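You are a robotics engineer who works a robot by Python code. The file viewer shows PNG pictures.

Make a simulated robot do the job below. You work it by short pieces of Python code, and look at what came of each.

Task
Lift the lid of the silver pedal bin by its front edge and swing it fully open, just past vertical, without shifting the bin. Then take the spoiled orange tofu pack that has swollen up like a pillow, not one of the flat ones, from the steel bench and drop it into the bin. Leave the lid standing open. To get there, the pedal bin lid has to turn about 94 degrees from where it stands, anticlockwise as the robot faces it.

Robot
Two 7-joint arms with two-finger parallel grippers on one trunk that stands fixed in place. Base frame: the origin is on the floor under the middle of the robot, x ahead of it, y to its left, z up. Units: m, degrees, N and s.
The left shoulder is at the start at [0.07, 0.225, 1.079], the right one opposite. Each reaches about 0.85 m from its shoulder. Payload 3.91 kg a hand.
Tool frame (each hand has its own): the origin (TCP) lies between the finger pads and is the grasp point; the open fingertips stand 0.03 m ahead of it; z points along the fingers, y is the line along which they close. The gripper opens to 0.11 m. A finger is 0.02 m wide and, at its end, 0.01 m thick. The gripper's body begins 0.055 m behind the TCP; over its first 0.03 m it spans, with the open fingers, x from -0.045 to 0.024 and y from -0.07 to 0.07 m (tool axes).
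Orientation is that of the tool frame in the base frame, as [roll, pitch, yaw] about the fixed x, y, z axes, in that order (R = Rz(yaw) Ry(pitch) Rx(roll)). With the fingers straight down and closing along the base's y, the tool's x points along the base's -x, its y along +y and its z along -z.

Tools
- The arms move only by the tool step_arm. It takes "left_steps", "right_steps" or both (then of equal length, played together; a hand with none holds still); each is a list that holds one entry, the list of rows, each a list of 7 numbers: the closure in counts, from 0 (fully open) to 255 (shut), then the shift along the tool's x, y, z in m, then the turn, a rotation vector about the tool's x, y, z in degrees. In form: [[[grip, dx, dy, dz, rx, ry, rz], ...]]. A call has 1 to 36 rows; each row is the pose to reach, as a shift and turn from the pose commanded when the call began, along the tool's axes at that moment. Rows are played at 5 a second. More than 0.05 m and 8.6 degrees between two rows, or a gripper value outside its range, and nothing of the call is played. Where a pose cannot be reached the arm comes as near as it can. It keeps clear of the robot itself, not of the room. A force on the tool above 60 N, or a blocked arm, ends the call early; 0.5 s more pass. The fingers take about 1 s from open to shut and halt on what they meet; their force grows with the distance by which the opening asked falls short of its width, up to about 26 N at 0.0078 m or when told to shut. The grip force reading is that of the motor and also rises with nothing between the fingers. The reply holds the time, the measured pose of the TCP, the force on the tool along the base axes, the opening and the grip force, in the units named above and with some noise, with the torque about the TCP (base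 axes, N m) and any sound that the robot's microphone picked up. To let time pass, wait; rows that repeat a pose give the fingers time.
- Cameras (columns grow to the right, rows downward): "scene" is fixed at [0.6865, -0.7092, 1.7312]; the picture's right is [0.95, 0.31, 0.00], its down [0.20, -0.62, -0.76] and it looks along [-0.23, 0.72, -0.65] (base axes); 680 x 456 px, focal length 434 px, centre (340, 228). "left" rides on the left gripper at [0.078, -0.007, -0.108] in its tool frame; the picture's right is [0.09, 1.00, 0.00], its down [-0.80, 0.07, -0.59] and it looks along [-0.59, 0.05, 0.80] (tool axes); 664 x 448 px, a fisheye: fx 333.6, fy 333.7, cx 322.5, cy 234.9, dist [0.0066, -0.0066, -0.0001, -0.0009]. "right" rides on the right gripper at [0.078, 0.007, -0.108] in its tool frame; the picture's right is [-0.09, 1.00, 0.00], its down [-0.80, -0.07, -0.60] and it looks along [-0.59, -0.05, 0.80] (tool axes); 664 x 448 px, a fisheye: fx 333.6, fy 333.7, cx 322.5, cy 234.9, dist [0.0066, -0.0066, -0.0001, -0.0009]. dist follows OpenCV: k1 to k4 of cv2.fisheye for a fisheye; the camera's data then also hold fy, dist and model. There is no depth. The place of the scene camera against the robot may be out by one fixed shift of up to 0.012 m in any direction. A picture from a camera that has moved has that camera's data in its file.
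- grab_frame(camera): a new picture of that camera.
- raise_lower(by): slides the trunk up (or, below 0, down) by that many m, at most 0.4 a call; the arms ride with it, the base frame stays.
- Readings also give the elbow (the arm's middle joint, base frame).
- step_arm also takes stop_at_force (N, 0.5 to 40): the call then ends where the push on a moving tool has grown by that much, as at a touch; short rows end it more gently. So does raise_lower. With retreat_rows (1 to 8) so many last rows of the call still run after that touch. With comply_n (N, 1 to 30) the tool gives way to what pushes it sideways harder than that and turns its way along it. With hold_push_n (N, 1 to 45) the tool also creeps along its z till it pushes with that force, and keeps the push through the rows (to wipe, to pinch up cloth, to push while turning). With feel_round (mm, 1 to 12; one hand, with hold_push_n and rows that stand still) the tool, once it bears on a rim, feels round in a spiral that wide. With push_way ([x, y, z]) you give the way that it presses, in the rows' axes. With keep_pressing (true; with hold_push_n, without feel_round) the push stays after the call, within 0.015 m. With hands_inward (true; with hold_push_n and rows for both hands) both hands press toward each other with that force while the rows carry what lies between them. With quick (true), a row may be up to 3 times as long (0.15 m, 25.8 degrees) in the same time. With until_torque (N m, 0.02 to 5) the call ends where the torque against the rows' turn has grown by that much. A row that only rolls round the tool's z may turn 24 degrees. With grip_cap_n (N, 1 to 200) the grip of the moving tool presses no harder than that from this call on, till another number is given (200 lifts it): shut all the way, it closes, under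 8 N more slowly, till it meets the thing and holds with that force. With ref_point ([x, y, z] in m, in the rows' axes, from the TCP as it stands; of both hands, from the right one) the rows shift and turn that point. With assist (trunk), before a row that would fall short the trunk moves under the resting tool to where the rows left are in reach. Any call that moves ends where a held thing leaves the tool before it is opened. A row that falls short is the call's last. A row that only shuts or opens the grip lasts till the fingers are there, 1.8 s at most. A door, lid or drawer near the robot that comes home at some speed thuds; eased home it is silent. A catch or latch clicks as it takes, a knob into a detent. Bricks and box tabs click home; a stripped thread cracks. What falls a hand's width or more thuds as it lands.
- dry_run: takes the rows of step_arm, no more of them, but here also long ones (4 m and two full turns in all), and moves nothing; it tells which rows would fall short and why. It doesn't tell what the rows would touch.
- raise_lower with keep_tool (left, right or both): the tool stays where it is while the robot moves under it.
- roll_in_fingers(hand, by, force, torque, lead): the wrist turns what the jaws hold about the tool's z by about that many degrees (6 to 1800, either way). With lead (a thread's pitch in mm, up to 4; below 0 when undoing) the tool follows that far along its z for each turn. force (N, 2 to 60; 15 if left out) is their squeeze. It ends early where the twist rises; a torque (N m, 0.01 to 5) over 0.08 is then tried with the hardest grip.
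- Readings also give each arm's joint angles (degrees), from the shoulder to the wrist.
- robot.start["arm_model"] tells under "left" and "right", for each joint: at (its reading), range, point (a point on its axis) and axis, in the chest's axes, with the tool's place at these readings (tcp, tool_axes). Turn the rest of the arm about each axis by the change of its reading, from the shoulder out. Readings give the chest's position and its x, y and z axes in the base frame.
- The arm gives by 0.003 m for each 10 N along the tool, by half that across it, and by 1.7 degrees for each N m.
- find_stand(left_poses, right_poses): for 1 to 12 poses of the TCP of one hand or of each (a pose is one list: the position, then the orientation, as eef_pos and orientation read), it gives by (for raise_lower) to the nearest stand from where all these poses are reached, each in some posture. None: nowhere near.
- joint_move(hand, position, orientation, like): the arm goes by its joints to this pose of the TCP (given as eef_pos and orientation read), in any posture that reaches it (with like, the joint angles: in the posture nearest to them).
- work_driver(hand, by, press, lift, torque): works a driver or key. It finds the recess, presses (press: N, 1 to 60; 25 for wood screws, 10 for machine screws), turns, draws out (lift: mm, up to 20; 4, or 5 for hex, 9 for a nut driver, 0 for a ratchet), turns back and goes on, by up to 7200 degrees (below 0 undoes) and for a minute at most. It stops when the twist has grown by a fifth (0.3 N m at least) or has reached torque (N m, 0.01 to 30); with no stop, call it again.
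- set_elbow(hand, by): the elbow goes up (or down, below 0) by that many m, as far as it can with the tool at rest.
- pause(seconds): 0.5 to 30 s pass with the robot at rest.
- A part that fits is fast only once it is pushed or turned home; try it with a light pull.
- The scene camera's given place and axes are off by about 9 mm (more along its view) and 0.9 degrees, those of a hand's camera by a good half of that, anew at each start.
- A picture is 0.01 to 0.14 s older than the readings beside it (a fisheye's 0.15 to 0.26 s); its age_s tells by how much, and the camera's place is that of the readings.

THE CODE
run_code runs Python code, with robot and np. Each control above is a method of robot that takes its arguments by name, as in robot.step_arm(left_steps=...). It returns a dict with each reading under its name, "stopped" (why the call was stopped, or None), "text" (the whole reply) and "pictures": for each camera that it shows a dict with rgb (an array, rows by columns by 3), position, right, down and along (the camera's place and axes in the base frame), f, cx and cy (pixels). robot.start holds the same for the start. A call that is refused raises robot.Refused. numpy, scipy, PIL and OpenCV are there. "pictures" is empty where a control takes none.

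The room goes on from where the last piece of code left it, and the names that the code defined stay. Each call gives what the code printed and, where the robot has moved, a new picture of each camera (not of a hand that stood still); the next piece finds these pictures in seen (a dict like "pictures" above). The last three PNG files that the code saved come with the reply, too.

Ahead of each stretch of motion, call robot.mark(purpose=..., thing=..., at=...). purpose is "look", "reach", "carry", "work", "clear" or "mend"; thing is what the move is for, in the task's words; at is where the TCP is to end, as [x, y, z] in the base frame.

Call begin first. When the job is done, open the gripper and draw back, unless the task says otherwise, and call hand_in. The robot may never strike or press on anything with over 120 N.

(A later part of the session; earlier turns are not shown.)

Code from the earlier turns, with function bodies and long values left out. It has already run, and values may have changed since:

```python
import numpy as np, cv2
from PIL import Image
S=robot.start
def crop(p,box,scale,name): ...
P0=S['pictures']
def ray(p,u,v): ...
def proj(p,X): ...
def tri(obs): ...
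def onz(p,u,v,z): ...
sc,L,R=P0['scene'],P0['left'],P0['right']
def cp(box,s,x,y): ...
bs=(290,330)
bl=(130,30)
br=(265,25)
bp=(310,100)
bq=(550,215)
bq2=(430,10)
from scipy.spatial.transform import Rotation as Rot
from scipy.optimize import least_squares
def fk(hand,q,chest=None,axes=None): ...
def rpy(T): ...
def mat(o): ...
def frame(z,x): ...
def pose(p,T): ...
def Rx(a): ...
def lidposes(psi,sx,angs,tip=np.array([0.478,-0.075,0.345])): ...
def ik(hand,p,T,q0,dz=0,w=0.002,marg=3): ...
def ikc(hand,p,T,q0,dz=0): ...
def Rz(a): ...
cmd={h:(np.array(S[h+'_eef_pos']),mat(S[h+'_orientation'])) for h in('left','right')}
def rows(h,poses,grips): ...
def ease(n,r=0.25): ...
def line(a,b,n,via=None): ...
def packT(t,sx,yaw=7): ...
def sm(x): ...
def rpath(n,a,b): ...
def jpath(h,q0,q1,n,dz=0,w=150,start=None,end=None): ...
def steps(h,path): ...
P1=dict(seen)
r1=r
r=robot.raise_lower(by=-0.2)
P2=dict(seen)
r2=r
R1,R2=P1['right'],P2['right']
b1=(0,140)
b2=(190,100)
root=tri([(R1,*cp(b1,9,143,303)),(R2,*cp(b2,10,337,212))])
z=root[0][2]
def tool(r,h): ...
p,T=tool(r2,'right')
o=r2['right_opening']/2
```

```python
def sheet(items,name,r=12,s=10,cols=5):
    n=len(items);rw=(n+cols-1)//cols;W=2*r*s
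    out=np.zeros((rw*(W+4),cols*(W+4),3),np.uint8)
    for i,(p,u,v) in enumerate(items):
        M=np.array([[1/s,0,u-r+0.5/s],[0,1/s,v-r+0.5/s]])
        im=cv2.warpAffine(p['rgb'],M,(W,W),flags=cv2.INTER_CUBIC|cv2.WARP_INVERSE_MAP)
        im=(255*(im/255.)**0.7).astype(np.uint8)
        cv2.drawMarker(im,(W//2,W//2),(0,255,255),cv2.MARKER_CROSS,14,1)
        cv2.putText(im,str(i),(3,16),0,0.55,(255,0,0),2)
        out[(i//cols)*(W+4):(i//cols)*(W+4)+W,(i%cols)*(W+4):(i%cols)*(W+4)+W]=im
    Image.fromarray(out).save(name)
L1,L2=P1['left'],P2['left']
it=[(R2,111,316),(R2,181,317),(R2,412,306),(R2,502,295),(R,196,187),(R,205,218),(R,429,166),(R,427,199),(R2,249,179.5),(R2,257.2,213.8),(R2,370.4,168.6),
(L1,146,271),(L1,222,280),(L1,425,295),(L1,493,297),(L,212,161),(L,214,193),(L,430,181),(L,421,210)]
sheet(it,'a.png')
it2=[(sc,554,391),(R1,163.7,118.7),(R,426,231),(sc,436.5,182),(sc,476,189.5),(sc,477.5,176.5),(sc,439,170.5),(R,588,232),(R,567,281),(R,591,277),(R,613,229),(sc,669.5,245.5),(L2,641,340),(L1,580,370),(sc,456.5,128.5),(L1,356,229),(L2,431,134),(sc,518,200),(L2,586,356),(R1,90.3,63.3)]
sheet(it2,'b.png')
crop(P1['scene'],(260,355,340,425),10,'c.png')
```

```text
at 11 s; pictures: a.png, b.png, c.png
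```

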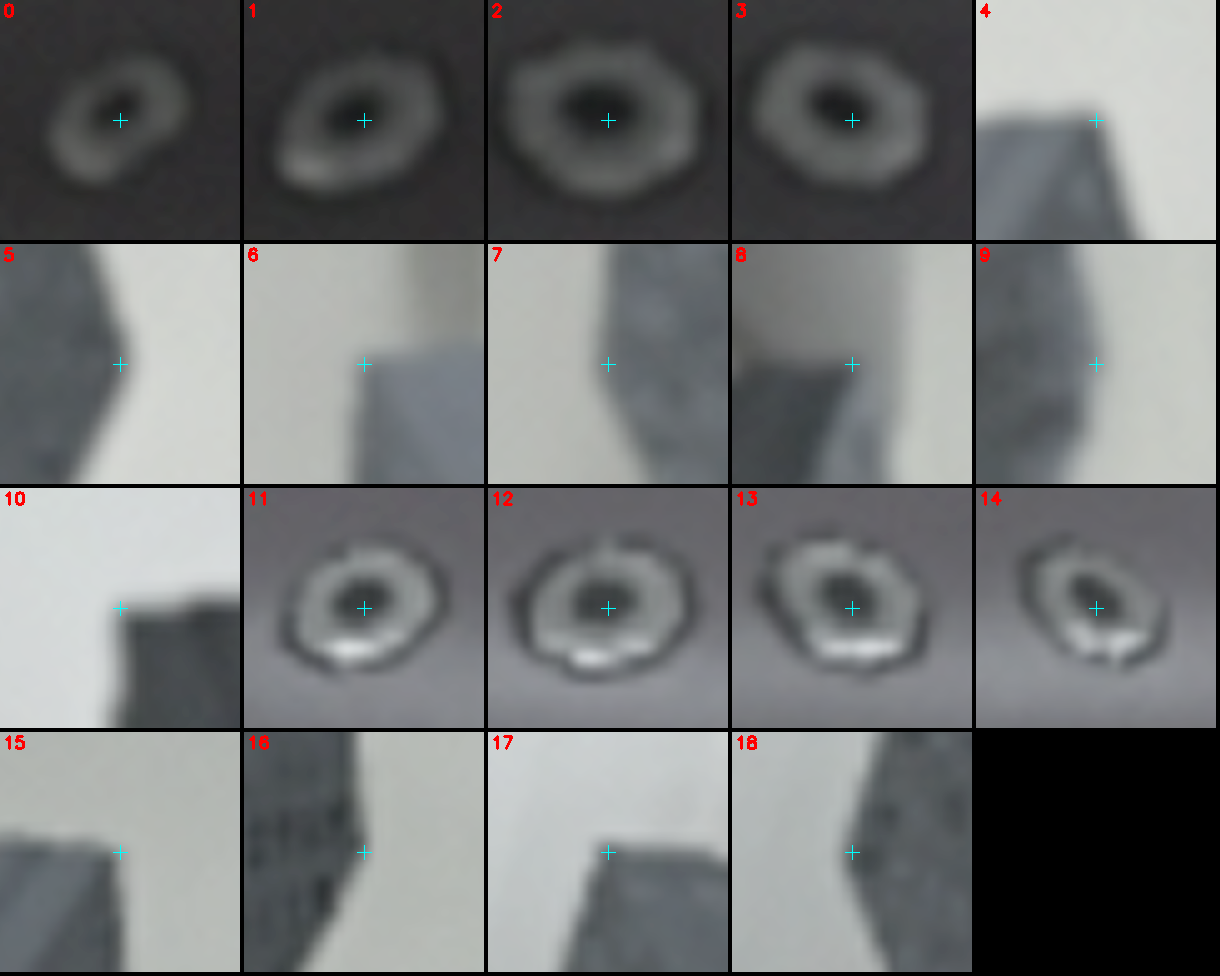

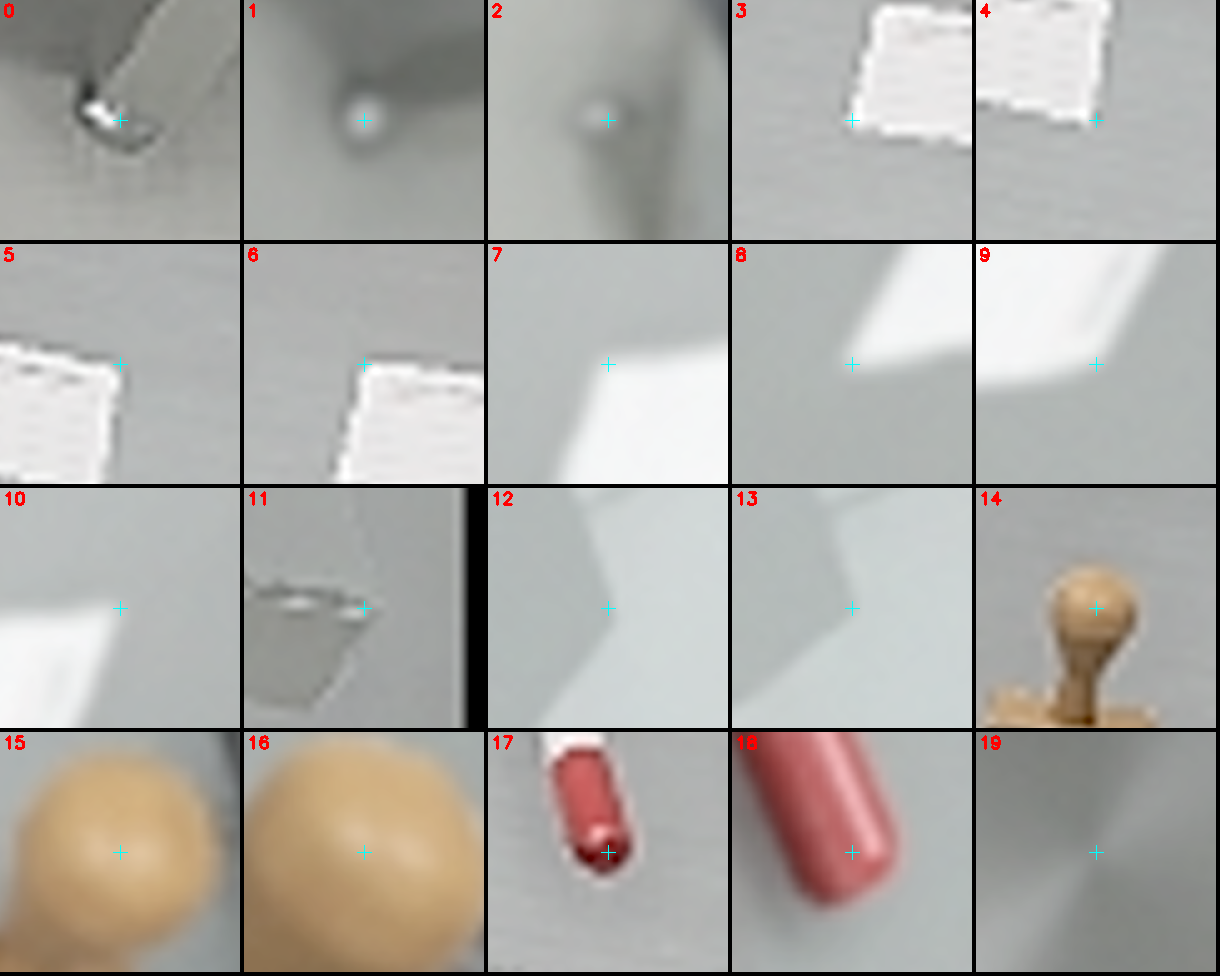

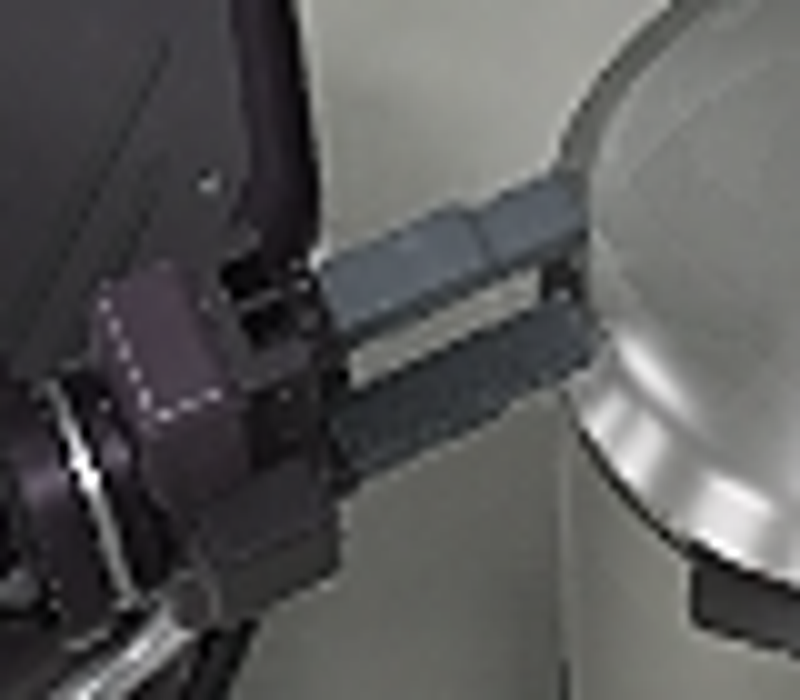

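```python
def adj(p,d):
    A=np.stack([p['right'],p['down'],p['along']],1)
    A2=A@Rot.from_rotvec(d[3:]).as_matrix()
    q=dict(p);q['position']=np.array(p['position'])+A@d[:3];q['right'],q['down'],q['along']=A2.T
    return q
def toolcam(h,pairs):
    ps=[];As=[]
    for p,rr in pairs:
        t,T=tool(rr,h);ps.append(T.T@(p['position']-t));As.append(T.T@np.stack([p['right'],p['down'],p['along']],1))
    q=dict(pairs[0][0]);q['position']=np.mean(ps,0);A=Rot.from_matrix(As).mean().as_matrix();q['right'],q['down'],q['along']=A.T
    return q
TR=toolcam('right',[(R,S),(R1,r1),(R2,r2)]);TL=toolcam('left',[(L,S),(L1,r1),(L2,r2)])
print(TR['position'],TL['position'])
b3=(190,60);b4=(180,150)
W={
'apex':[('s',sc,*cp(bs,7,424,311)),('l',L,*cp(bl,7,423,527)),('r',R1,90.3,63.3)],
'tc1':[('s',sc,*cp(bs,7,276,608)),('l',L,*cp(bl,7,128,447)),('r',R,*cp(br,8,95,481)),('r',R1,*cp(b1,9,155,575)),('r',R2,*cp(b2,10,350,620))],
'tc2':[('s',sc,*cp(bs,7,410,645)),('l',L,*cp(bl,7,147,599)),('r',R,*cp(br,8,130,652)),('r',R1,*cp(b1,9,592,677))],
'root':[('r',R1,*cp(b1,9,143,303)),('r',R2,*cp(b2,10,337,212))],
'pk1':[('s',sc,*cp(bp,7,627,226)),('l',L,*cp(bq,10,355,255)),('l',L2,*cp(b3,6,338,497)),('l',L1,*cp(b4,8,300,810))],
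'pk2':[('s',sc,*cp(bp,7,783,243)),('l',L,*cp(bq,10,130,686)),('l',L2,*cp(b3,6,818,532)),('l',L1,*cp(b4,8,748,781))],
'pk3':[('l',L,*cp(bq,10,814,250)),('l',L2,*cp(b3,6,257,96))],
'paper1':[('s',sc,436.2,182.7),('r',R,587.5,232)],
'paper2':[('s',sc,475.8,190.1),('r',R,566.5,281.6)],
'paper3':[('s',sc,477.6,177),('r',R,590.8,278)],
'paper4':[('s',sc,439,170.3),('r',R,613,228.6)],
'foot':[('s',sc,553.8,390.5),('r',R1,163.9,118.4),('r',R,426,231)],
'corner':[('s',sc,670.5,245.5),('l',L2,641.8,341),('l',L1,580.3,371)],
'stamp':[('s',sc,456.3,128.4),('l',L1,355.9,228.9),('l',L2,431.2,135)],
'marker':[('s',sc,517.6,199.8),('l',L2,585.7,358)],
'green':[('s',sc,*cp(bp,7,724,352)),('l',L,*cp(bq2,4,329,1055)),('l',L2,*cp(b3,6,912,1092))],
'h1':[('s',sc,*cp(bs,7,418,121)),('l',L,*cp(bl,7,765,388)),('r',R,*cp(br,8,860,372))],
'h2':[('s',sc,*cp(bs,7,547,149)),('l',L,*cp(bl,7,760,582)),('r',R,*cp(br,8,882,560))],
}
names=list(W)
X0=np.array([tri([o[1:] for o in W[n]])[0] for n in names])
def res(v):
    D={'s':v[:6],'l':v[6:12],'r':v[12:18]};sx_,y1,y2,sz,hw,zt=v[18:24];X=v[24:].reshape(-1,3);out=[]
    for n,x in zip(names,X):
        for c,p,u,vv in W[n]: out+=list((proj(adj(p,D[c]),x)[0]-[u,vv])/(1.5 if n[0]=='h' else 0.7))
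    tr,tl=adj(TR,D['r']),adj(TL,D['l'])
    o=0.055;o2=0.02695
    for cam,pt,uv in [(tr,[sx_,-y1,sz],(110.8,315.9)),(tr,[sx_,-y2,sz],(180.6,317.2)),(tr,[sx_,y2,sz],(411.5,305.9)),(tr,[sx_,y1,sz],(501,294.5)),
      (tl,[sx_,-y1,sz],(146,271)),(tl,[sx_,-y2,sz],(221.6,280.3)),(tl,[sx_,y2,sz],(424.7,294.8)),(tl,[sx_,y1,sz],(493,296.7)),
      (tr,[hw,-o,zt],(196.3,186.2)),(tr,[-hw,-o,zt],(206,218)),(tr,[hw,o,zt],(428.5,165.4)),(tr,[-hw,o,zt],(426,199)),(tr,[hw,-o2,zt],(250,179.5)),(tr,[-hw,-o2,zt],(257.7,213.8)),(tr,[hw,o2,zt],(370.2,168.6)),
      (tl,[hw,-o,zt],(211.6,160.6)),(tl,[-hw,-o,zt],(214,193)),(tl,[hw,o,zt],(429,180.3)),(tl,[-hw,o,zt],(420.3,210.5))]:
        out+=list((proj(cam,pt)[0]-uv)/0.8)
    t,T=tool(r1,'right')
    out+=list((proj(adj(sc,D['s']),t+T@np.array([0,-o2,0.03]))[0]-cp((260,355),10,588,325))/1.0)
    out+=list(D['s'][:3]/0.009)+list(D['s'][3:]/0.01)
    for c in 'lr': out+=list(D[c][:3]/0.0035)+list(D[c][3:]/0.006)
    out+=[(hw-0.01)/0.001,(zt-0.03)/0.001,(sx_-0.024)/0.005]
    return np.array(out)
v0=np.r_[np.zeros(18),0.02,0.05,0.03,-0.06,0.01,0.03,X0.ravel()]
fit=least_squares(res,v0,x_scale=0.01,loss='soft_l1')
v=fit.x;D={'scene':v[:6],'left':v[6:12],'right':v[12:18]}
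for c in D: print(c,(D[c][:3]*1000).round(1),np.degrees(D[c][3:]).round(2))
print(v[18:24].round(4),np.sqrt(np.mean(fit.fun**2)),np.abs(fit.fun).max())
XW=dict(zip(names,v[24:].reshape(-1,3)))
for n in names: print(n,XW[n].round(4))
```

```text
[ 0.07765798  0.00639288 -0.10859872] [ 0.07810345 -0.00730794 -0.1087882 ]
scene [ 2.5  2.7 11.9] [-0.11  0.04 -0.55]
left [ 1.5  3.6 -8.2] [-0.82  0.09 -0.69]
right [5.2 1.1 3. ] [0.03 0.07 0.29]
[ 0.0218  0.0461  0.0253 -0.0622  0.0093  0.0292] 0.6456372535769194 3.0176630149668022
apex [0.4853 0.0549 0.3916]
tc1 [ 0.4599 -0.0903  0.3553]
tc2 [ 0.5237 -0.0867  0.3558]
root [ 0.4531 -0.067   0.356 ]
pk1 [0.4429 0.7716 0.9198]
pk2 [0.5262 0.7796 0.9201]
pk3 [0.4313 0.8902 0.9193]
paper1 [0.6263 0.5142 0.9   ]
paper2 [0.7536 0.5157 0.8996]
paper3 [0.7524 0.5873 0.9035]
paper4 [0.6241 0.5897 0.9007]
foot [1.2641 0.4705 0.0104]
corner [1.2912 0.4227 0.8983]
stamp [0.6483 0.7917 0.9601]
marker [0.8797 0.4894 0.9073]
green [0.5177 0.671  0.9143]
h1 [0.4427 0.1775 0.3509]
h2 [0.5131 0.179  0.3609]
at 11 s; pictures: none, as the robot has not moved
```

```python
def C(c,P): return adj(P[c],D[c])
def overlay(p,curves,box,s,name):
    im=np.array(Image.fromarray(p['rgb']).crop(box).resize((int((box[2]-box[0])*s),int((box[3]-box[1])*s)),Image.BICUBIC))
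    cols=[(255,0,0),(0,255,0),(0,120,255),(255,255,0),(255,0,255),(0,255,255)]
    for i,cv in enumerate(curves):
        uv=(proj(p,cv)+0.5-box[:2])*s
        for u in uv: cv2.circle(im,(int(round(u[0])),int(round(u[1]))),1,cols[i%6],-1)
    Image.fromarray(im).save(name)
def circ(c,r,z,n=180):
    a=np.linspace(0,2*np.pi,n);return np.stack([c[0]+r*np.cos(a),c[1]+r*np.sin(a),0*a+z],1)
def seg(*pts,n=20): return np.vstack([np.linspace(a,b,n) for a,b in zip(pts,pts[1:])])
cb=np.array([0.4845,0.054,0]);RB=Rz(3)
def B(x,y,z): return cb+RB@np.array([x,y,z])
tab=seg(B(-.036,-.119,.356),B(-.036,-.145,.356),B(.036,-.145,.356),B(.036,-.119,.356))
cur=[circ(cb,0.1245,0.356),circ(cb,0.1245,0.348),circ(cb,0.1245,0.338),tab,seg(B(-.04,.128,.348),B(.04,.128,.348))]
overlay(C('right',P2),cur,(140,0,320,200),5,'a.png')
overlay(C('right',P1),cur,(0,0,180,220),5,'b.png')
overlay(C('left',P0),cur,(130,30,280,160),7,'c.png')
```

```text
at 11 s; pictures: a.png, b.png, c.png
```

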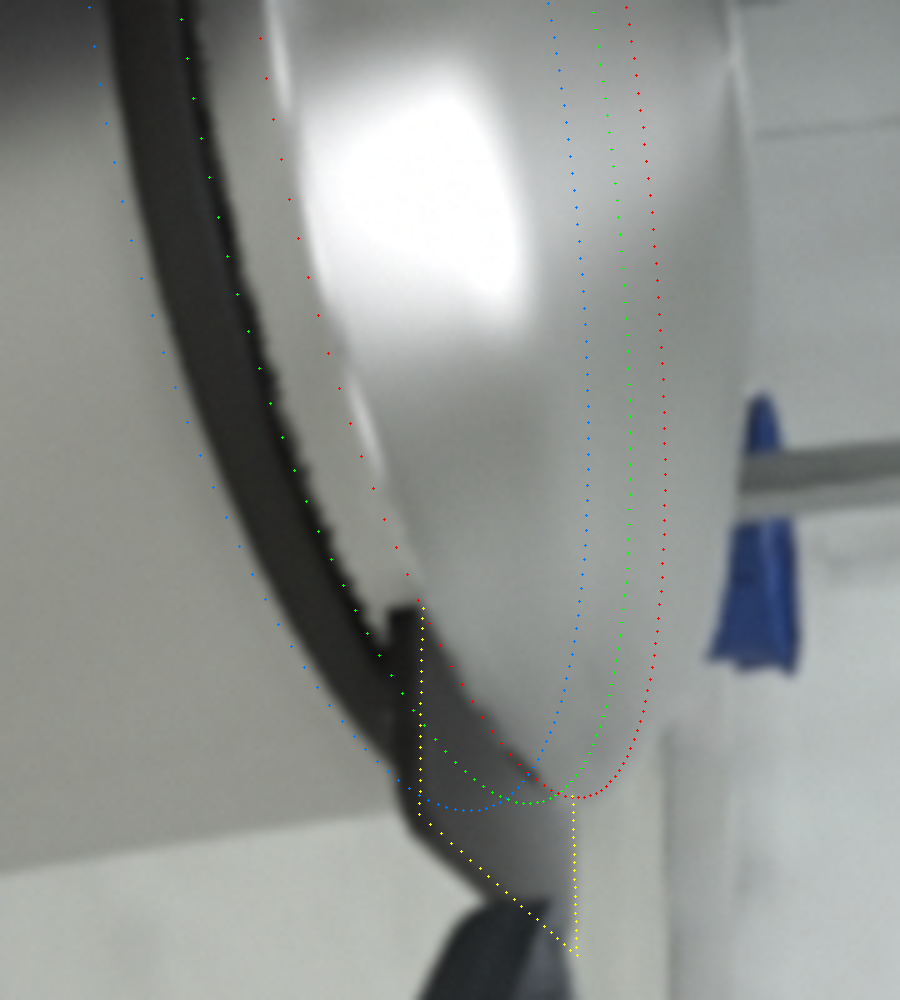

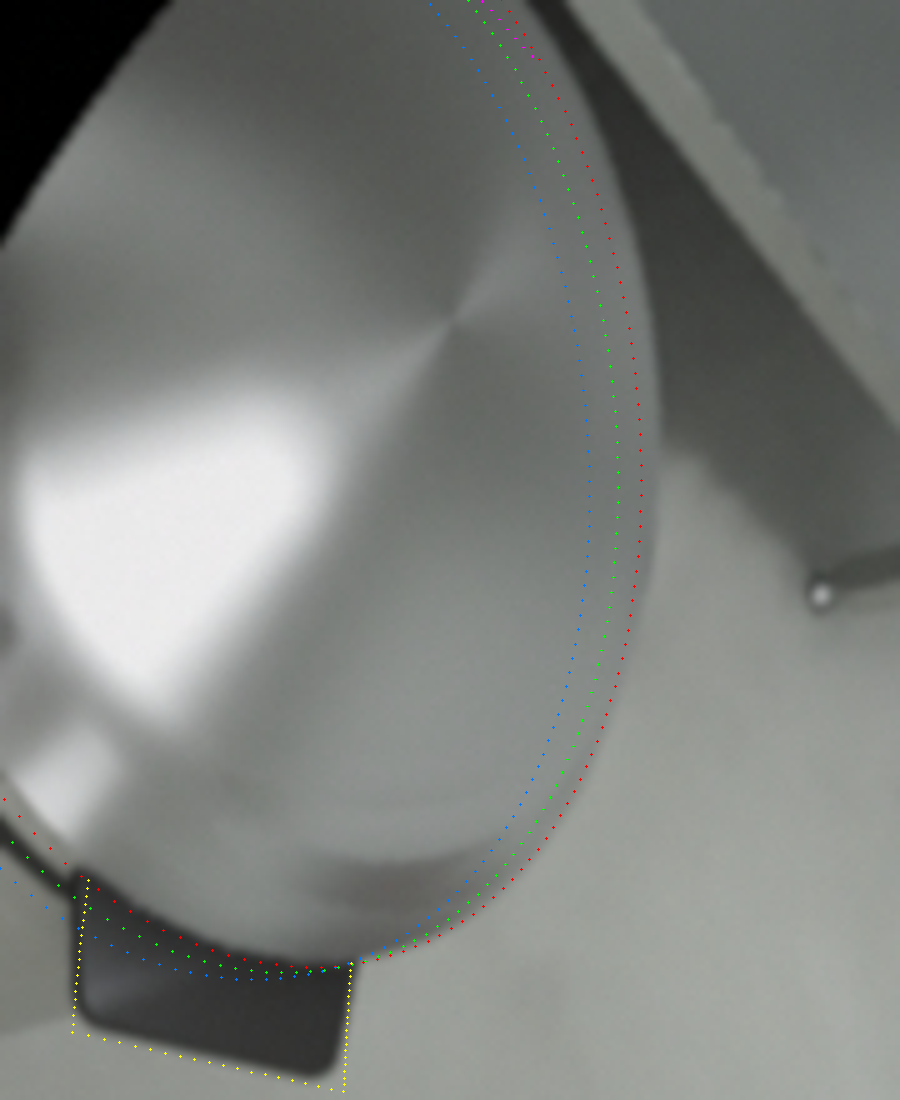

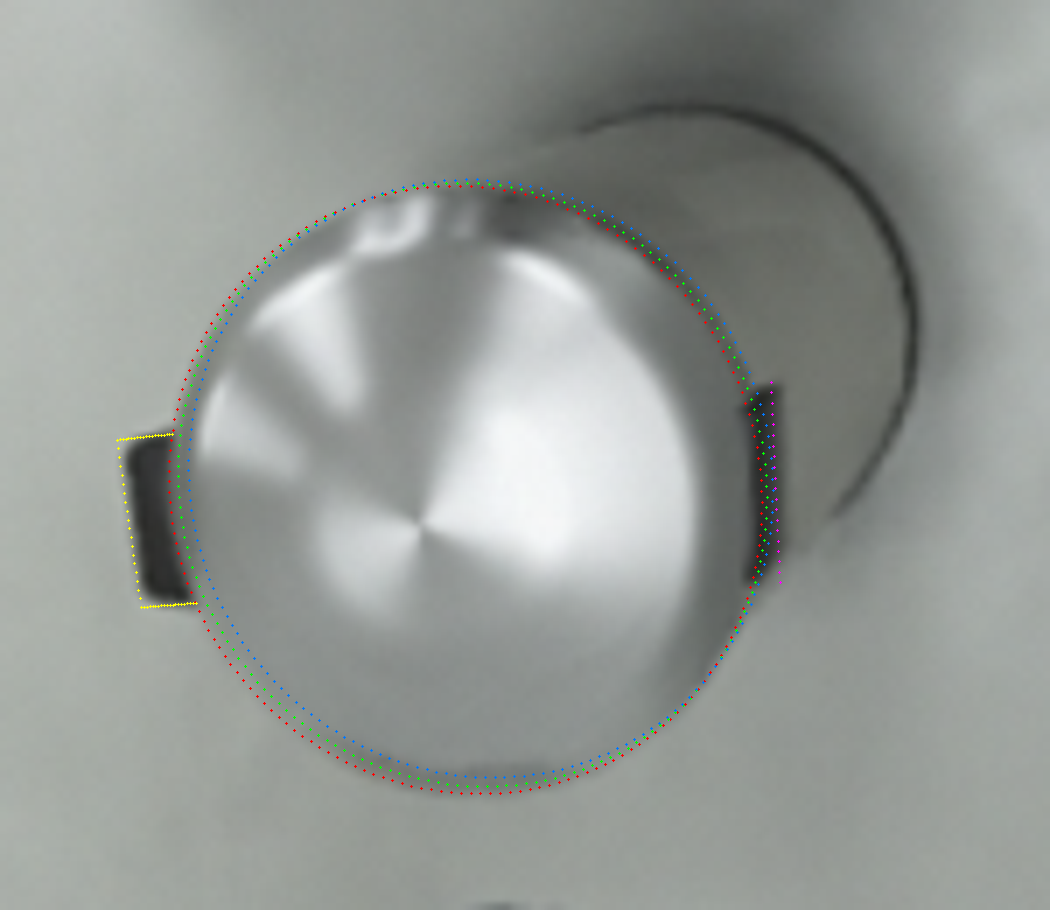

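```python
cb=np.array([0.4845,0.053,0])
H=B(0,0.124,0.349);ax=RB@np.array([-1.,0,0])
Tg=cmd['right'][1]
pg=B(-0.010,-0.1335,0.355)-0.03*Tg[:,2];print(pg)
def arc(a,p=None,T=None):
    Ra=Rot.from_rotvec(ax*np.radians(a)).as_matrix()
    return H+Ra@((pg if p is None else p)-H),Ra@(Tg if T is None else T)
path=[(pg-0.04*Tg[:,2],Tg),(pg,Tg)]+[arc(a) for a in np.linspace(4,98,25)]
e=path[-1];path.append((e[0]-0.05*e[1][:,2],e[1]))
print(robot.dry_run(right_steps=rows('right',path,130))['text'])
def tcp_from_cam(p,TC):
    A=np.stack([p['right'],p['down'],p['along']],1);At=np.stack([TC['right'],TC['down'],TC['along']],1)
    T=Rot.from_matrix(A@At.T).as_matrix();return p['position']-T@TC['position'],T
print(tcp_from_cam(R1,TR)[0],tcp_from_cam(R2,TR)[0],cmd['right'][0])
for i in range(3):
    g=robot.grab_frame(camera='right');print(tcp_from_cam(g['pictures']['right'],TR)[0],g.get('right_eef_pos'),g.get('clock'))
```

```text
[ 0.46028702 -0.10205395  0.35499996]
right hand would fall short: row 28 (row 28: the arm would meet the robot's body; short by 0.025 m and 0.0 degrees; no clear posture reaches the last pose from here; it does with the tool turned by [10.0, 2.0, 11.0] degrees about the base axes; with assist the robot looks for a place from which the rows are in reach)
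[ 0.41434334 -0.13947148  0.60563543] [ 0.41631077 -0.14106378  0.40606781] [ 0.41436053 -0.13863958  0.40499974]
[ 0.41631077 -0.14106378  0.40606781] None None
[ 0.41631077 -0.14106378  0.40606781] None None
[ 0.41631077 -0.14106378  0.40606781] None None
at 11 s; pictures: scene
```

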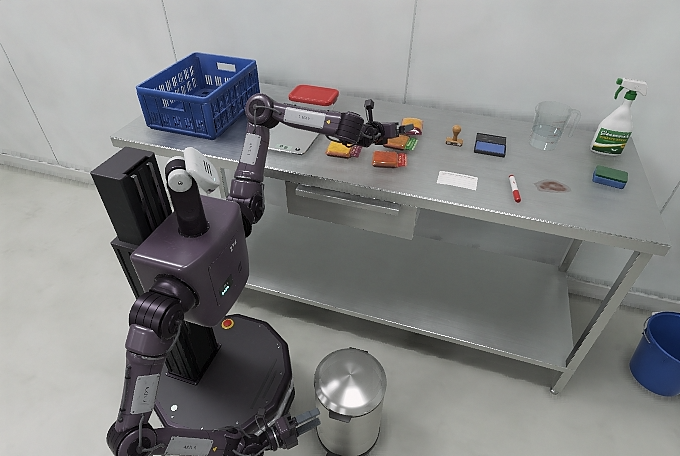

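```python
tgt=(pg-0.005*Tg[:,2],Tg)
path=line(cmd['right'],tgt,9,via=[0.418,-0.143,0.352])
robot.mark(purpose='reach',thing='front edge of the pedal bin lid',at=[float(x) for x in pg])
r=robot.step_arm(right_steps=rows('right',path,130));print(r['text']);cmd['right']=tgt;print(tgt[0])
```

```text
clock: 12.9
left_eef_pos: [0.444, 0.6175, 1.0169]
left_orientation: [132.8, -66.4, 120.1]
left_force: [-0.2, 0.5, 0.8]
left_ft_torque: [0.02, 0.01, -0.01]
left_opening: 0.1102
left_finger_force: 0.1
left_joint angles: [4.5, 141.2, 1.1, 99.7, -76.0, -22.5, 11.3]
left_elbow: [0.0749, 0.4123, 1.1126]
right_eef_pos: [0.4571, -0.107, 0.3568]
right_orientation: [89.9, 0.0, 135.1]
right_force: [-0.4, 0.5, 0.2]
right_ft_torque: [-0.03, -0.04, -0.03]
right_opening: 0.0539
right_finger_force: 0.1
right_joint angles: [5.9, 30.7, -57.8, 63.2, 20.2, 43.2, 125.5]
right_elbow: [0.1078, -0.3628, 0.6167]
right joints allow a turn about the tool's z of: [130.0, -350.0]
trunk travel left (down, up): [-0.374, 0.566]
chest position: [0.0014, 0.0007, 0.8783]
chest axes: [[1.0, 0.0, -0.0025], [0.0, 1.0, -0.0008], [0.0025, 0.0008, 1.0]]
[ 0.45675143 -0.10558955  0.35499996]
at 13 s; pictures: scene, right
```

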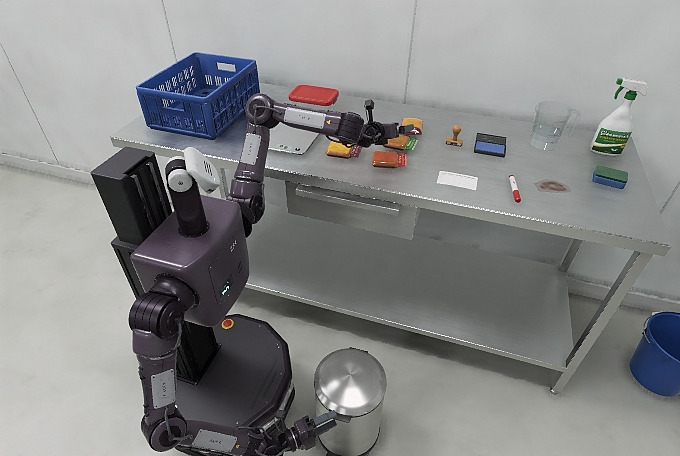

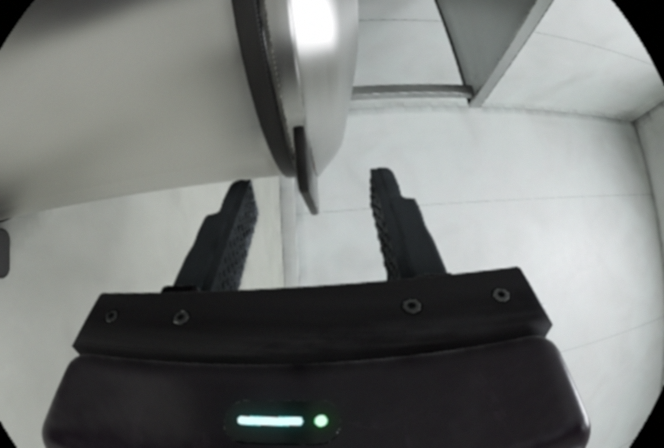

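```python
P3=dict(seen);r3=r
tab=seg(B(-.036,-.119,.356),B(-.036,-.143,.356),B(.036,-.143,.356),B(.036,-.119,.356))
def fing(p,T,o):
    return np.vstack([seg(*[p+T@np.array(x) for x in ([0.01,s*o,-0.03],[0.01,s*o,0.03],[-0.01,s*o,0.03],[-0.01,s*o,-0.03])]) for s in(-1,1)])
cur=[circ(cb,0.123,0.356),circ(cb,0.123,0.349),circ(cb,0.123,0.339),tab,fing(*tool(r3,'right'),0.027),fing(pg,Tg,0.002)]
overlay(C('right',P3),cur,(220,80,400,260),6,'a.png')
overlay(C('scene',P3),cur[3:4]+cur[:1],(300,385,370,445),14,'b.png')
```

```text
at 13 s; pictures: a.png, b.png
```

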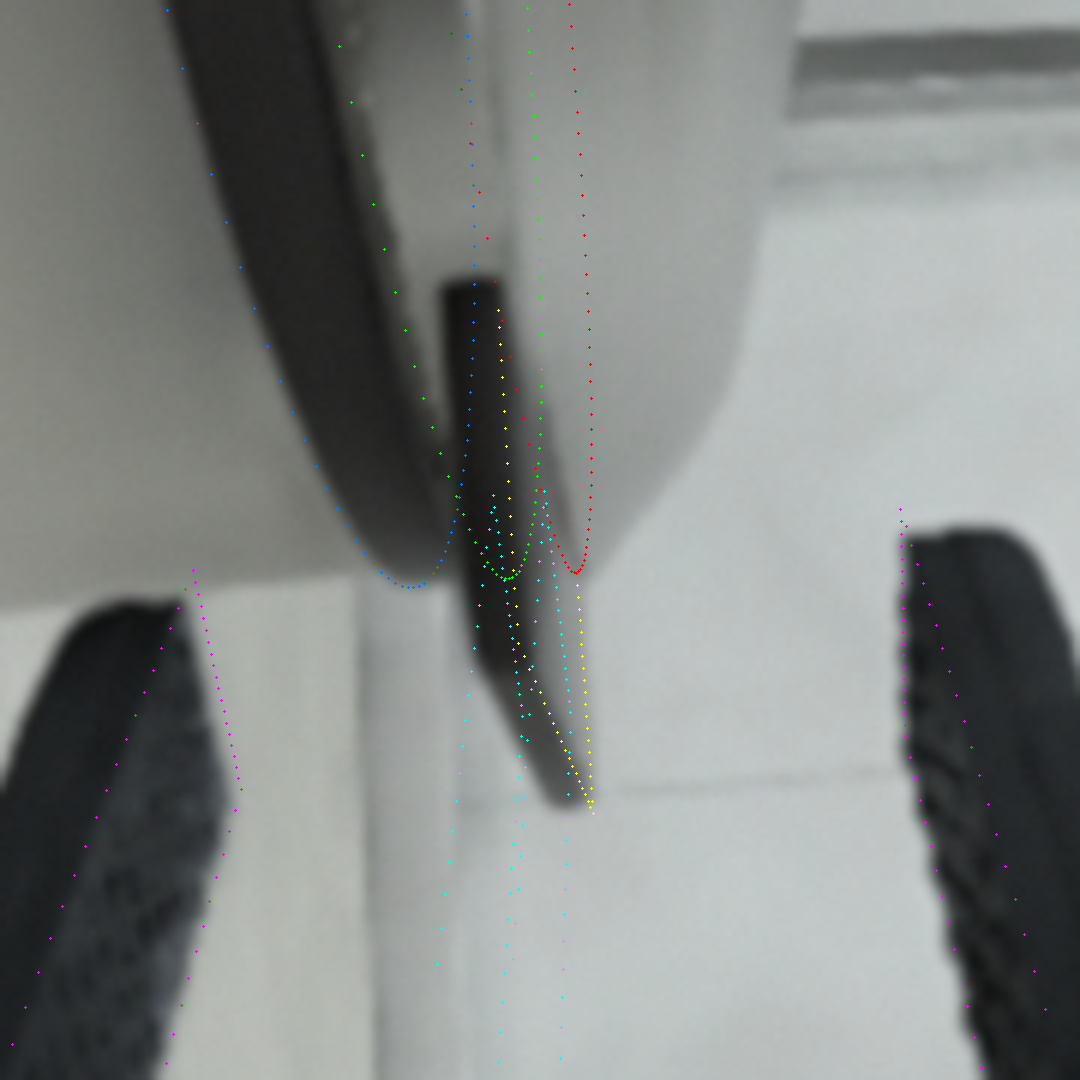

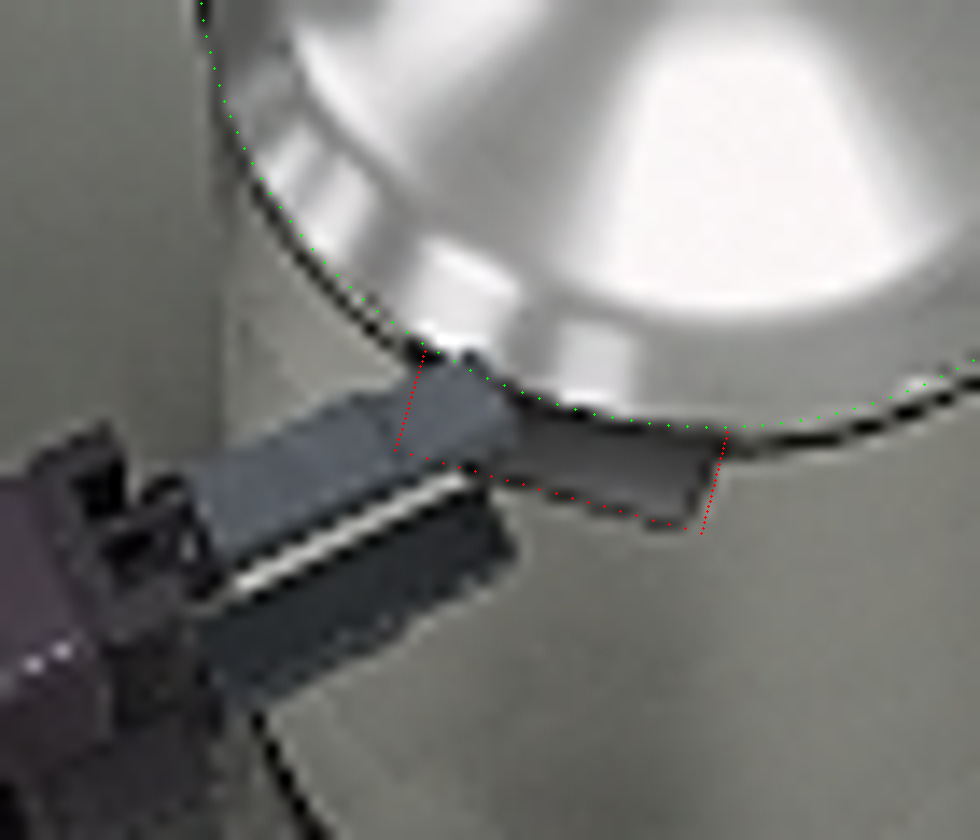

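```python
cmd['right']=(cmd['right'][0]+np.array([0.0007,-0.0017,0.0012]),Tg)
pg=pg+np.array([0,0.0007,0])
path=line(cmd['right'],(pg,Tg),3)+[(pg,Tg)]*2
robot.mark(purpose='reach',thing='front edge of the pedal bin lid',at=[float(x) for x in pg])
r=robot.step_arm(right_steps=rows('right',path,[150,175,200,255,255]),grip_cap_n=5);print(r['text']);cmd['right']=(pg,Tg);print(pg)
```

```text
clock: 17.2
left_eef_pos: [0.4441, 0.6175, 1.0168]
left_orientation: [132.9, -66.3, 119.9]
left_force: [-0.1, 1.0, -0.2]
left_mean force: [-0.08, -0.11, -0.09]
left_ft_torque: [0.02, 0.01, -0.03]
left_opening: 0.1102
left_finger_force: 0.0
left_joint angles: [4.5, 141.2, 1.1, 99.7, -76.0, -22.5, 11.3]
left_elbow: [0.0717, 0.4143, 1.1139]
right_eef_pos: [0.4603, -0.1011, 0.3543]
right_orientation: [90.2, 0.0, 135.0]
right_force: [1.8, -0.4, -1.0]
right_mean force: [1.6, 0.16, -0.3]
right_ft_torque: [-0.04, -0.01, 0.0]
right_opening: 0.0051
right_finger_force: 5.5
right_joint angles: [6.4, 29.9, -57.8, 62.7, 19.5, 42.7, 125.1]
right_elbow: [0.1105, -0.3598, 0.6129]
right joints allow a turn about the tool's z of: [130.0, -350.0]
trunk travel left (down, up): [-0.374, 0.566]
chest position: [0.0017, 0.0008, 0.8783]
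chest axes: [[1.0, 0.0, -0.0028], [0.0, 1.0, -0.0009], [0.0028, 0.0009, 1.0]]
[ 0.46028702 -0.10135395  0.35499996]
at 17 s; pictures: scene, right
```

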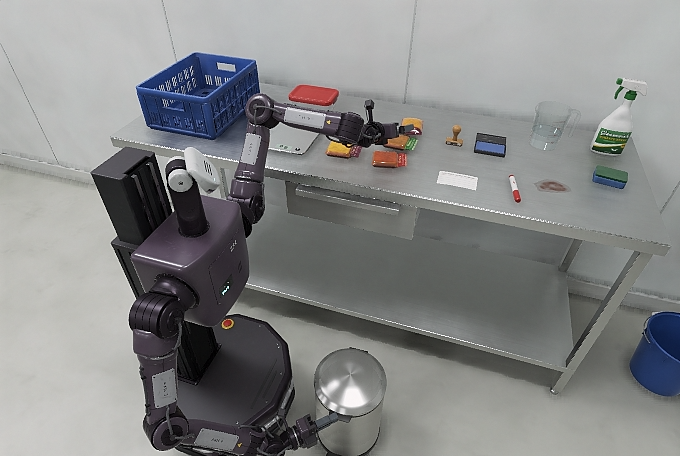

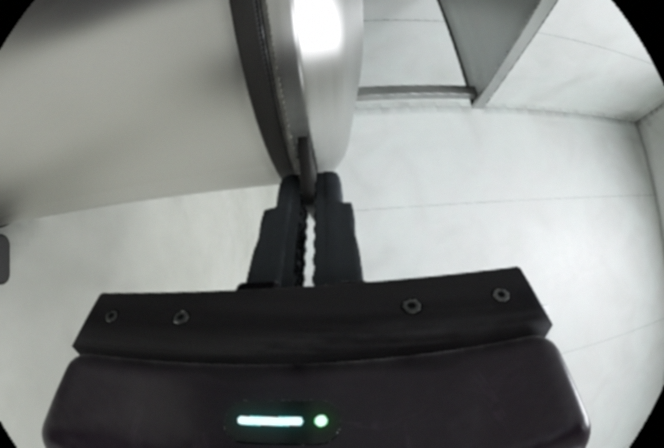

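```python
P4=dict(seen);r4=r
path=[arc(40*s) for s in ease(14)]
robot.mark(purpose='work',thing='pedal bin lid',at=[float(x) for x in arc(94)[0]])
r=robot.step_arm(right_steps=rows('right',path,255));print(r['text']);cmd['right']=path[-1];print(np.round(pose(*path[-1]),4))
```

```text
clock: 20.5
left_eef_pos: [0.4442, 0.6178, 1.0168]
left_orientation: [132.8, -66.5, 120.1]
left_force: [-0.2, 0.1, -0.3]
left_ft_torque: [0.01, 0.0, -0.02]
left_opening: 0.1102
left_finger_force: 0.1
left_joint angles: [4.5, 141.1, 1.0, 99.7, -76.0, -22.5, 11.2]
left_elbow: [0.0713, 0.4122, 1.1118]
right_eef_pos: [0.4558, -0.0338, 0.5304]
right_orientation: [119.4, 28.7, 142.6]
right_force: [2.8, -2.4, 1.9]
right_ft_torque: [0.01, 0.05, -0.16]
right_opening: 0.0049
right_finger_force: 6.0
right_joint angles: [17.0, 49.7, -64.3, 118.8, 9.7, -27.5, 99.3]
right_elbow: [0.1383, -0.4422, 0.683]
right joints allow a turn about the tool's z of: [120.0, -300.0]
trunk travel left (down, up): [-0.374, 0.566]
chest position: [0.0017, 0.0005, 0.8782]
chest axes: [[1.0, -0.0001, -0.0028], [0.0001, 1.0, -0.0006], [0.0028, 0.0006, 1.0]]
[ 4.567000e-01 -3.280000e-02  5.316000e-01  1.193128e+02  2.853430e+01
  1.426096e+02]
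at 20 s; pictures: scene, right
```

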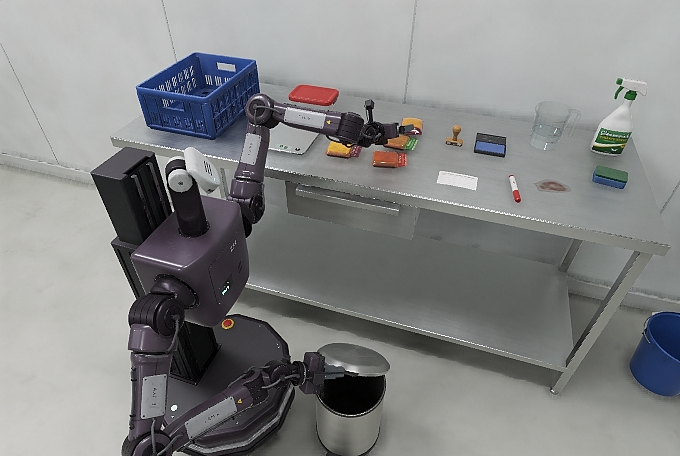

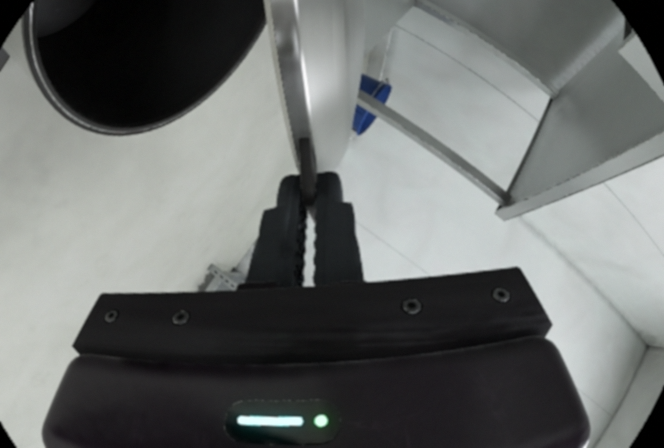

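```python
P5=dict(seen);r5=r
def side(ps,box,s,name):
    ims=[np.array(Image.fromarray(p['rgb']).crop(box).resize((int((box[2]-box[0])*s),int((box[3]-box[1])*s)),Image.BICUBIC)) for p in ps]
    Image.fromarray(np.hstack(ims)).save(name)
side([P4['right'],P5['right']],(270,110,360,220),7,'a.png')
side([P0['scene'],P5['scene']],(305,335,395,456),7,'b.png')
overlay(C('right',P5),[circ(cb,0.123,0.349),circ(cb,0.123,0.339)],(0,0,300,160),4,'c.png')
def shift(a,b,box):
    A=cv2.cvtColor(a['rgb'],cv2.COLOR_RGB2GRAY).astype(np.float32)[box[1]:box[3],box[0]:box[2]]
    Bb=cv2.cvtColor(b['rgb'],cv2.COLOR_RGB2GRAY).astype(np.float32)[box[1]:box[3],box[0]:box[2]]
    cc,M=cv2.findTransformECC(A,Bb,np.eye(2,3,dtype=np.float32),cv2.MOTION_TRANSLATION,(3,100,1e-6),None,3)
    return round(cc,3),M[:,2].round(2)
print(shift(P0['scene'],P5['scene'],(355,428,392,456)),shift(P0['scene'],P5['scene'],(312,428,340,456)))
```

```text
(0.999, array([-0.01, -0.03], dtype=float32)) (0.926, array([0.43, 0.81], dtype=float32))
at 20 s; pictures: a.png, b.png, c.png
```

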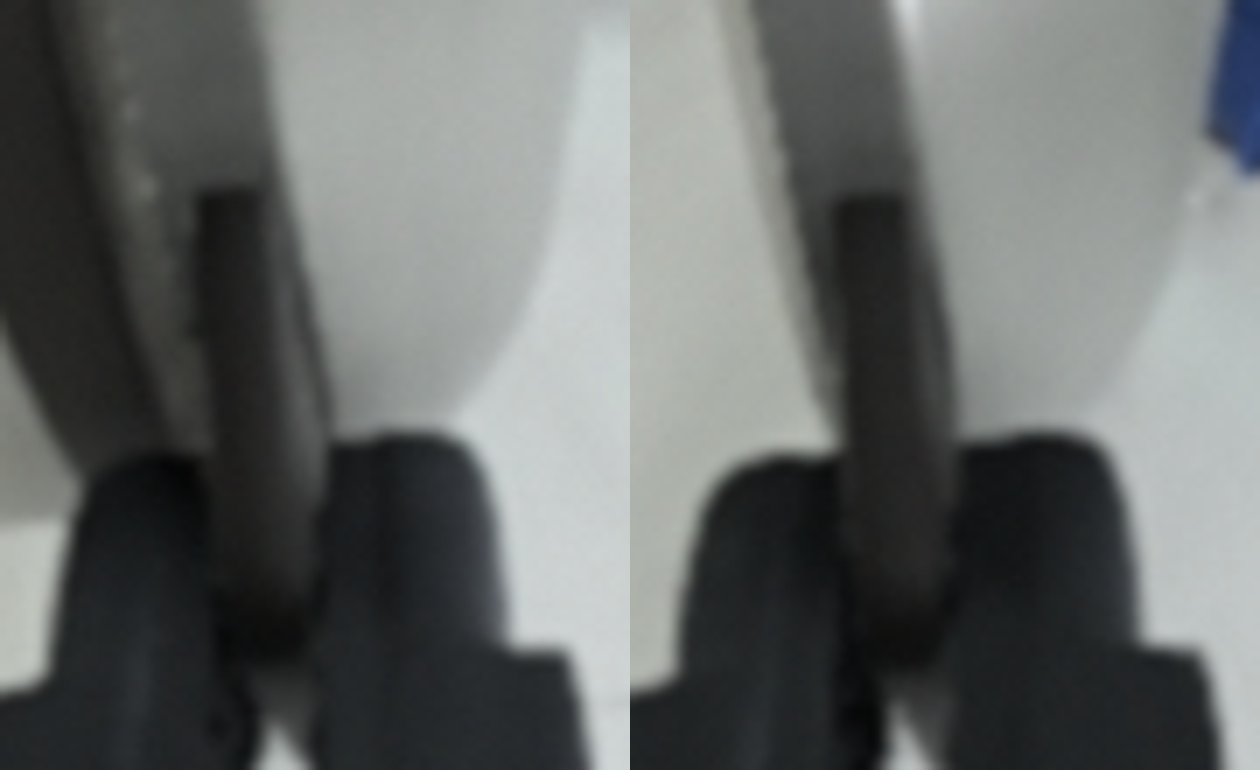

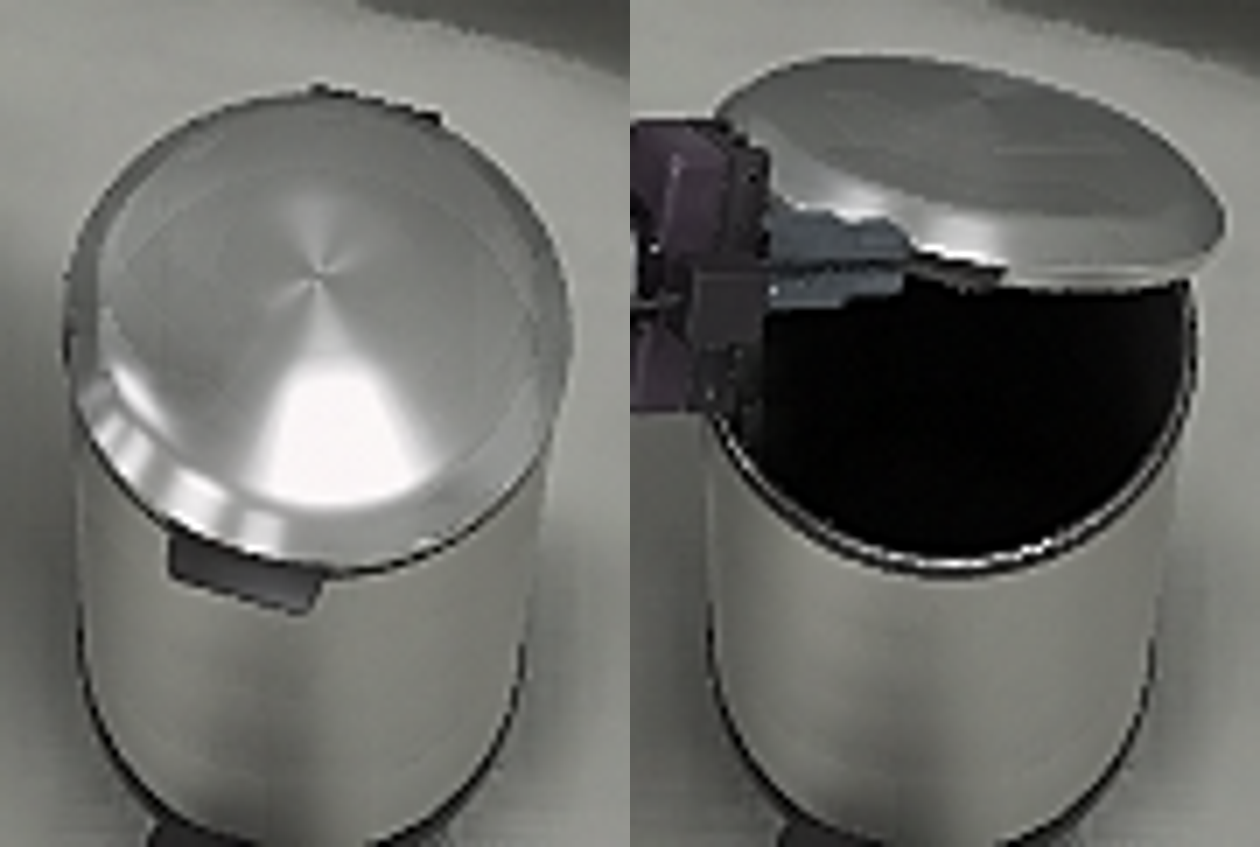

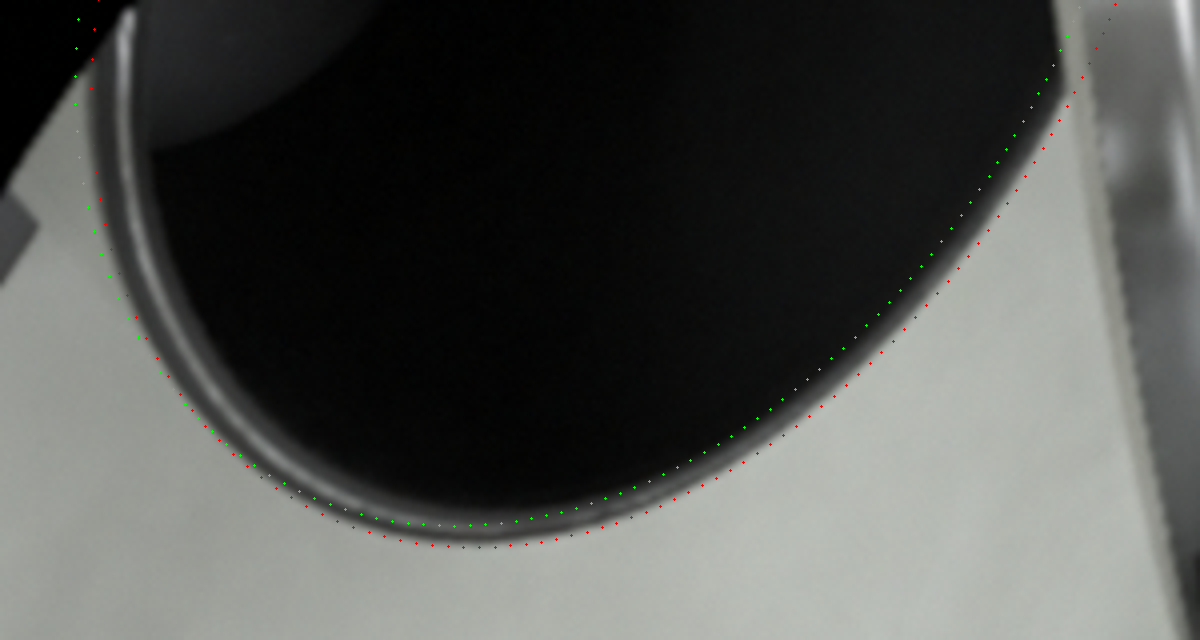

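```python
corr=np.array([0.001,-0.001,0])
path=[arc(40+50*s,pg+corr*min(1,s*2)) for s in ease(17)]
print(robot.dry_run(right_steps=rows('right',path,255))['text'])
robot.mark(purpose='work',thing='pedal bin lid',at=[float(x) for x in arc(94)[0]])
r=robot.step_arm(right_steps=rows('right',path,255));print(r['text']);cmd['right']=path[-1];print(np.round(pose(*path[-1]),4))
```

```text
every row is in reach
clock: 24.2
left_eef_pos: [0.4435, 0.6192, 1.018]
left_orientation: [132.8, -66.5, 120.1]
left_force: [-0.7, 0.7, 0.2]
left_ft_torque: [-0.04, 0.02, 0.03]
left_opening: 0.1102
left_finger_force: 0.0
left_joint angles: [4.6, 141.3, 1.2, 99.9, -76.2, -22.5, 11.4]
left_elbow: [0.0683, 0.4108, 1.1148]
right_eef_pos: [0.4455, 0.1825, 0.627]
right_orientation: [-179.7, 48.2, -176.9]
right_force: [1.8, 0.1, 3.3]
right_ft_torque: [0.0, -0.04, -0.15]
right_opening: 0.0055
right_finger_force: 6.5
right_joint angles: [49.1, -4.7, -81.8, 95.0, 3.0, -97.6, 76.8]
right_elbow: [0.2952, -0.1821, 0.686]
right joints allow a turn about the tool's z of: [150.0, -70.0]
trunk travel left (down, up): [-0.374, 0.566]
chest position: [0.0024, 0.0021, 0.8784]
chest axes: [[1.0, 0.0, -0.0031], [0.0, 1.0, -0.0024], [0.0031, 0.0024, 1.0]]
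[   0.4464    0.1812    0.6269  180.       48.     -177.    ]
at 24 s; pictures: scene, right
```

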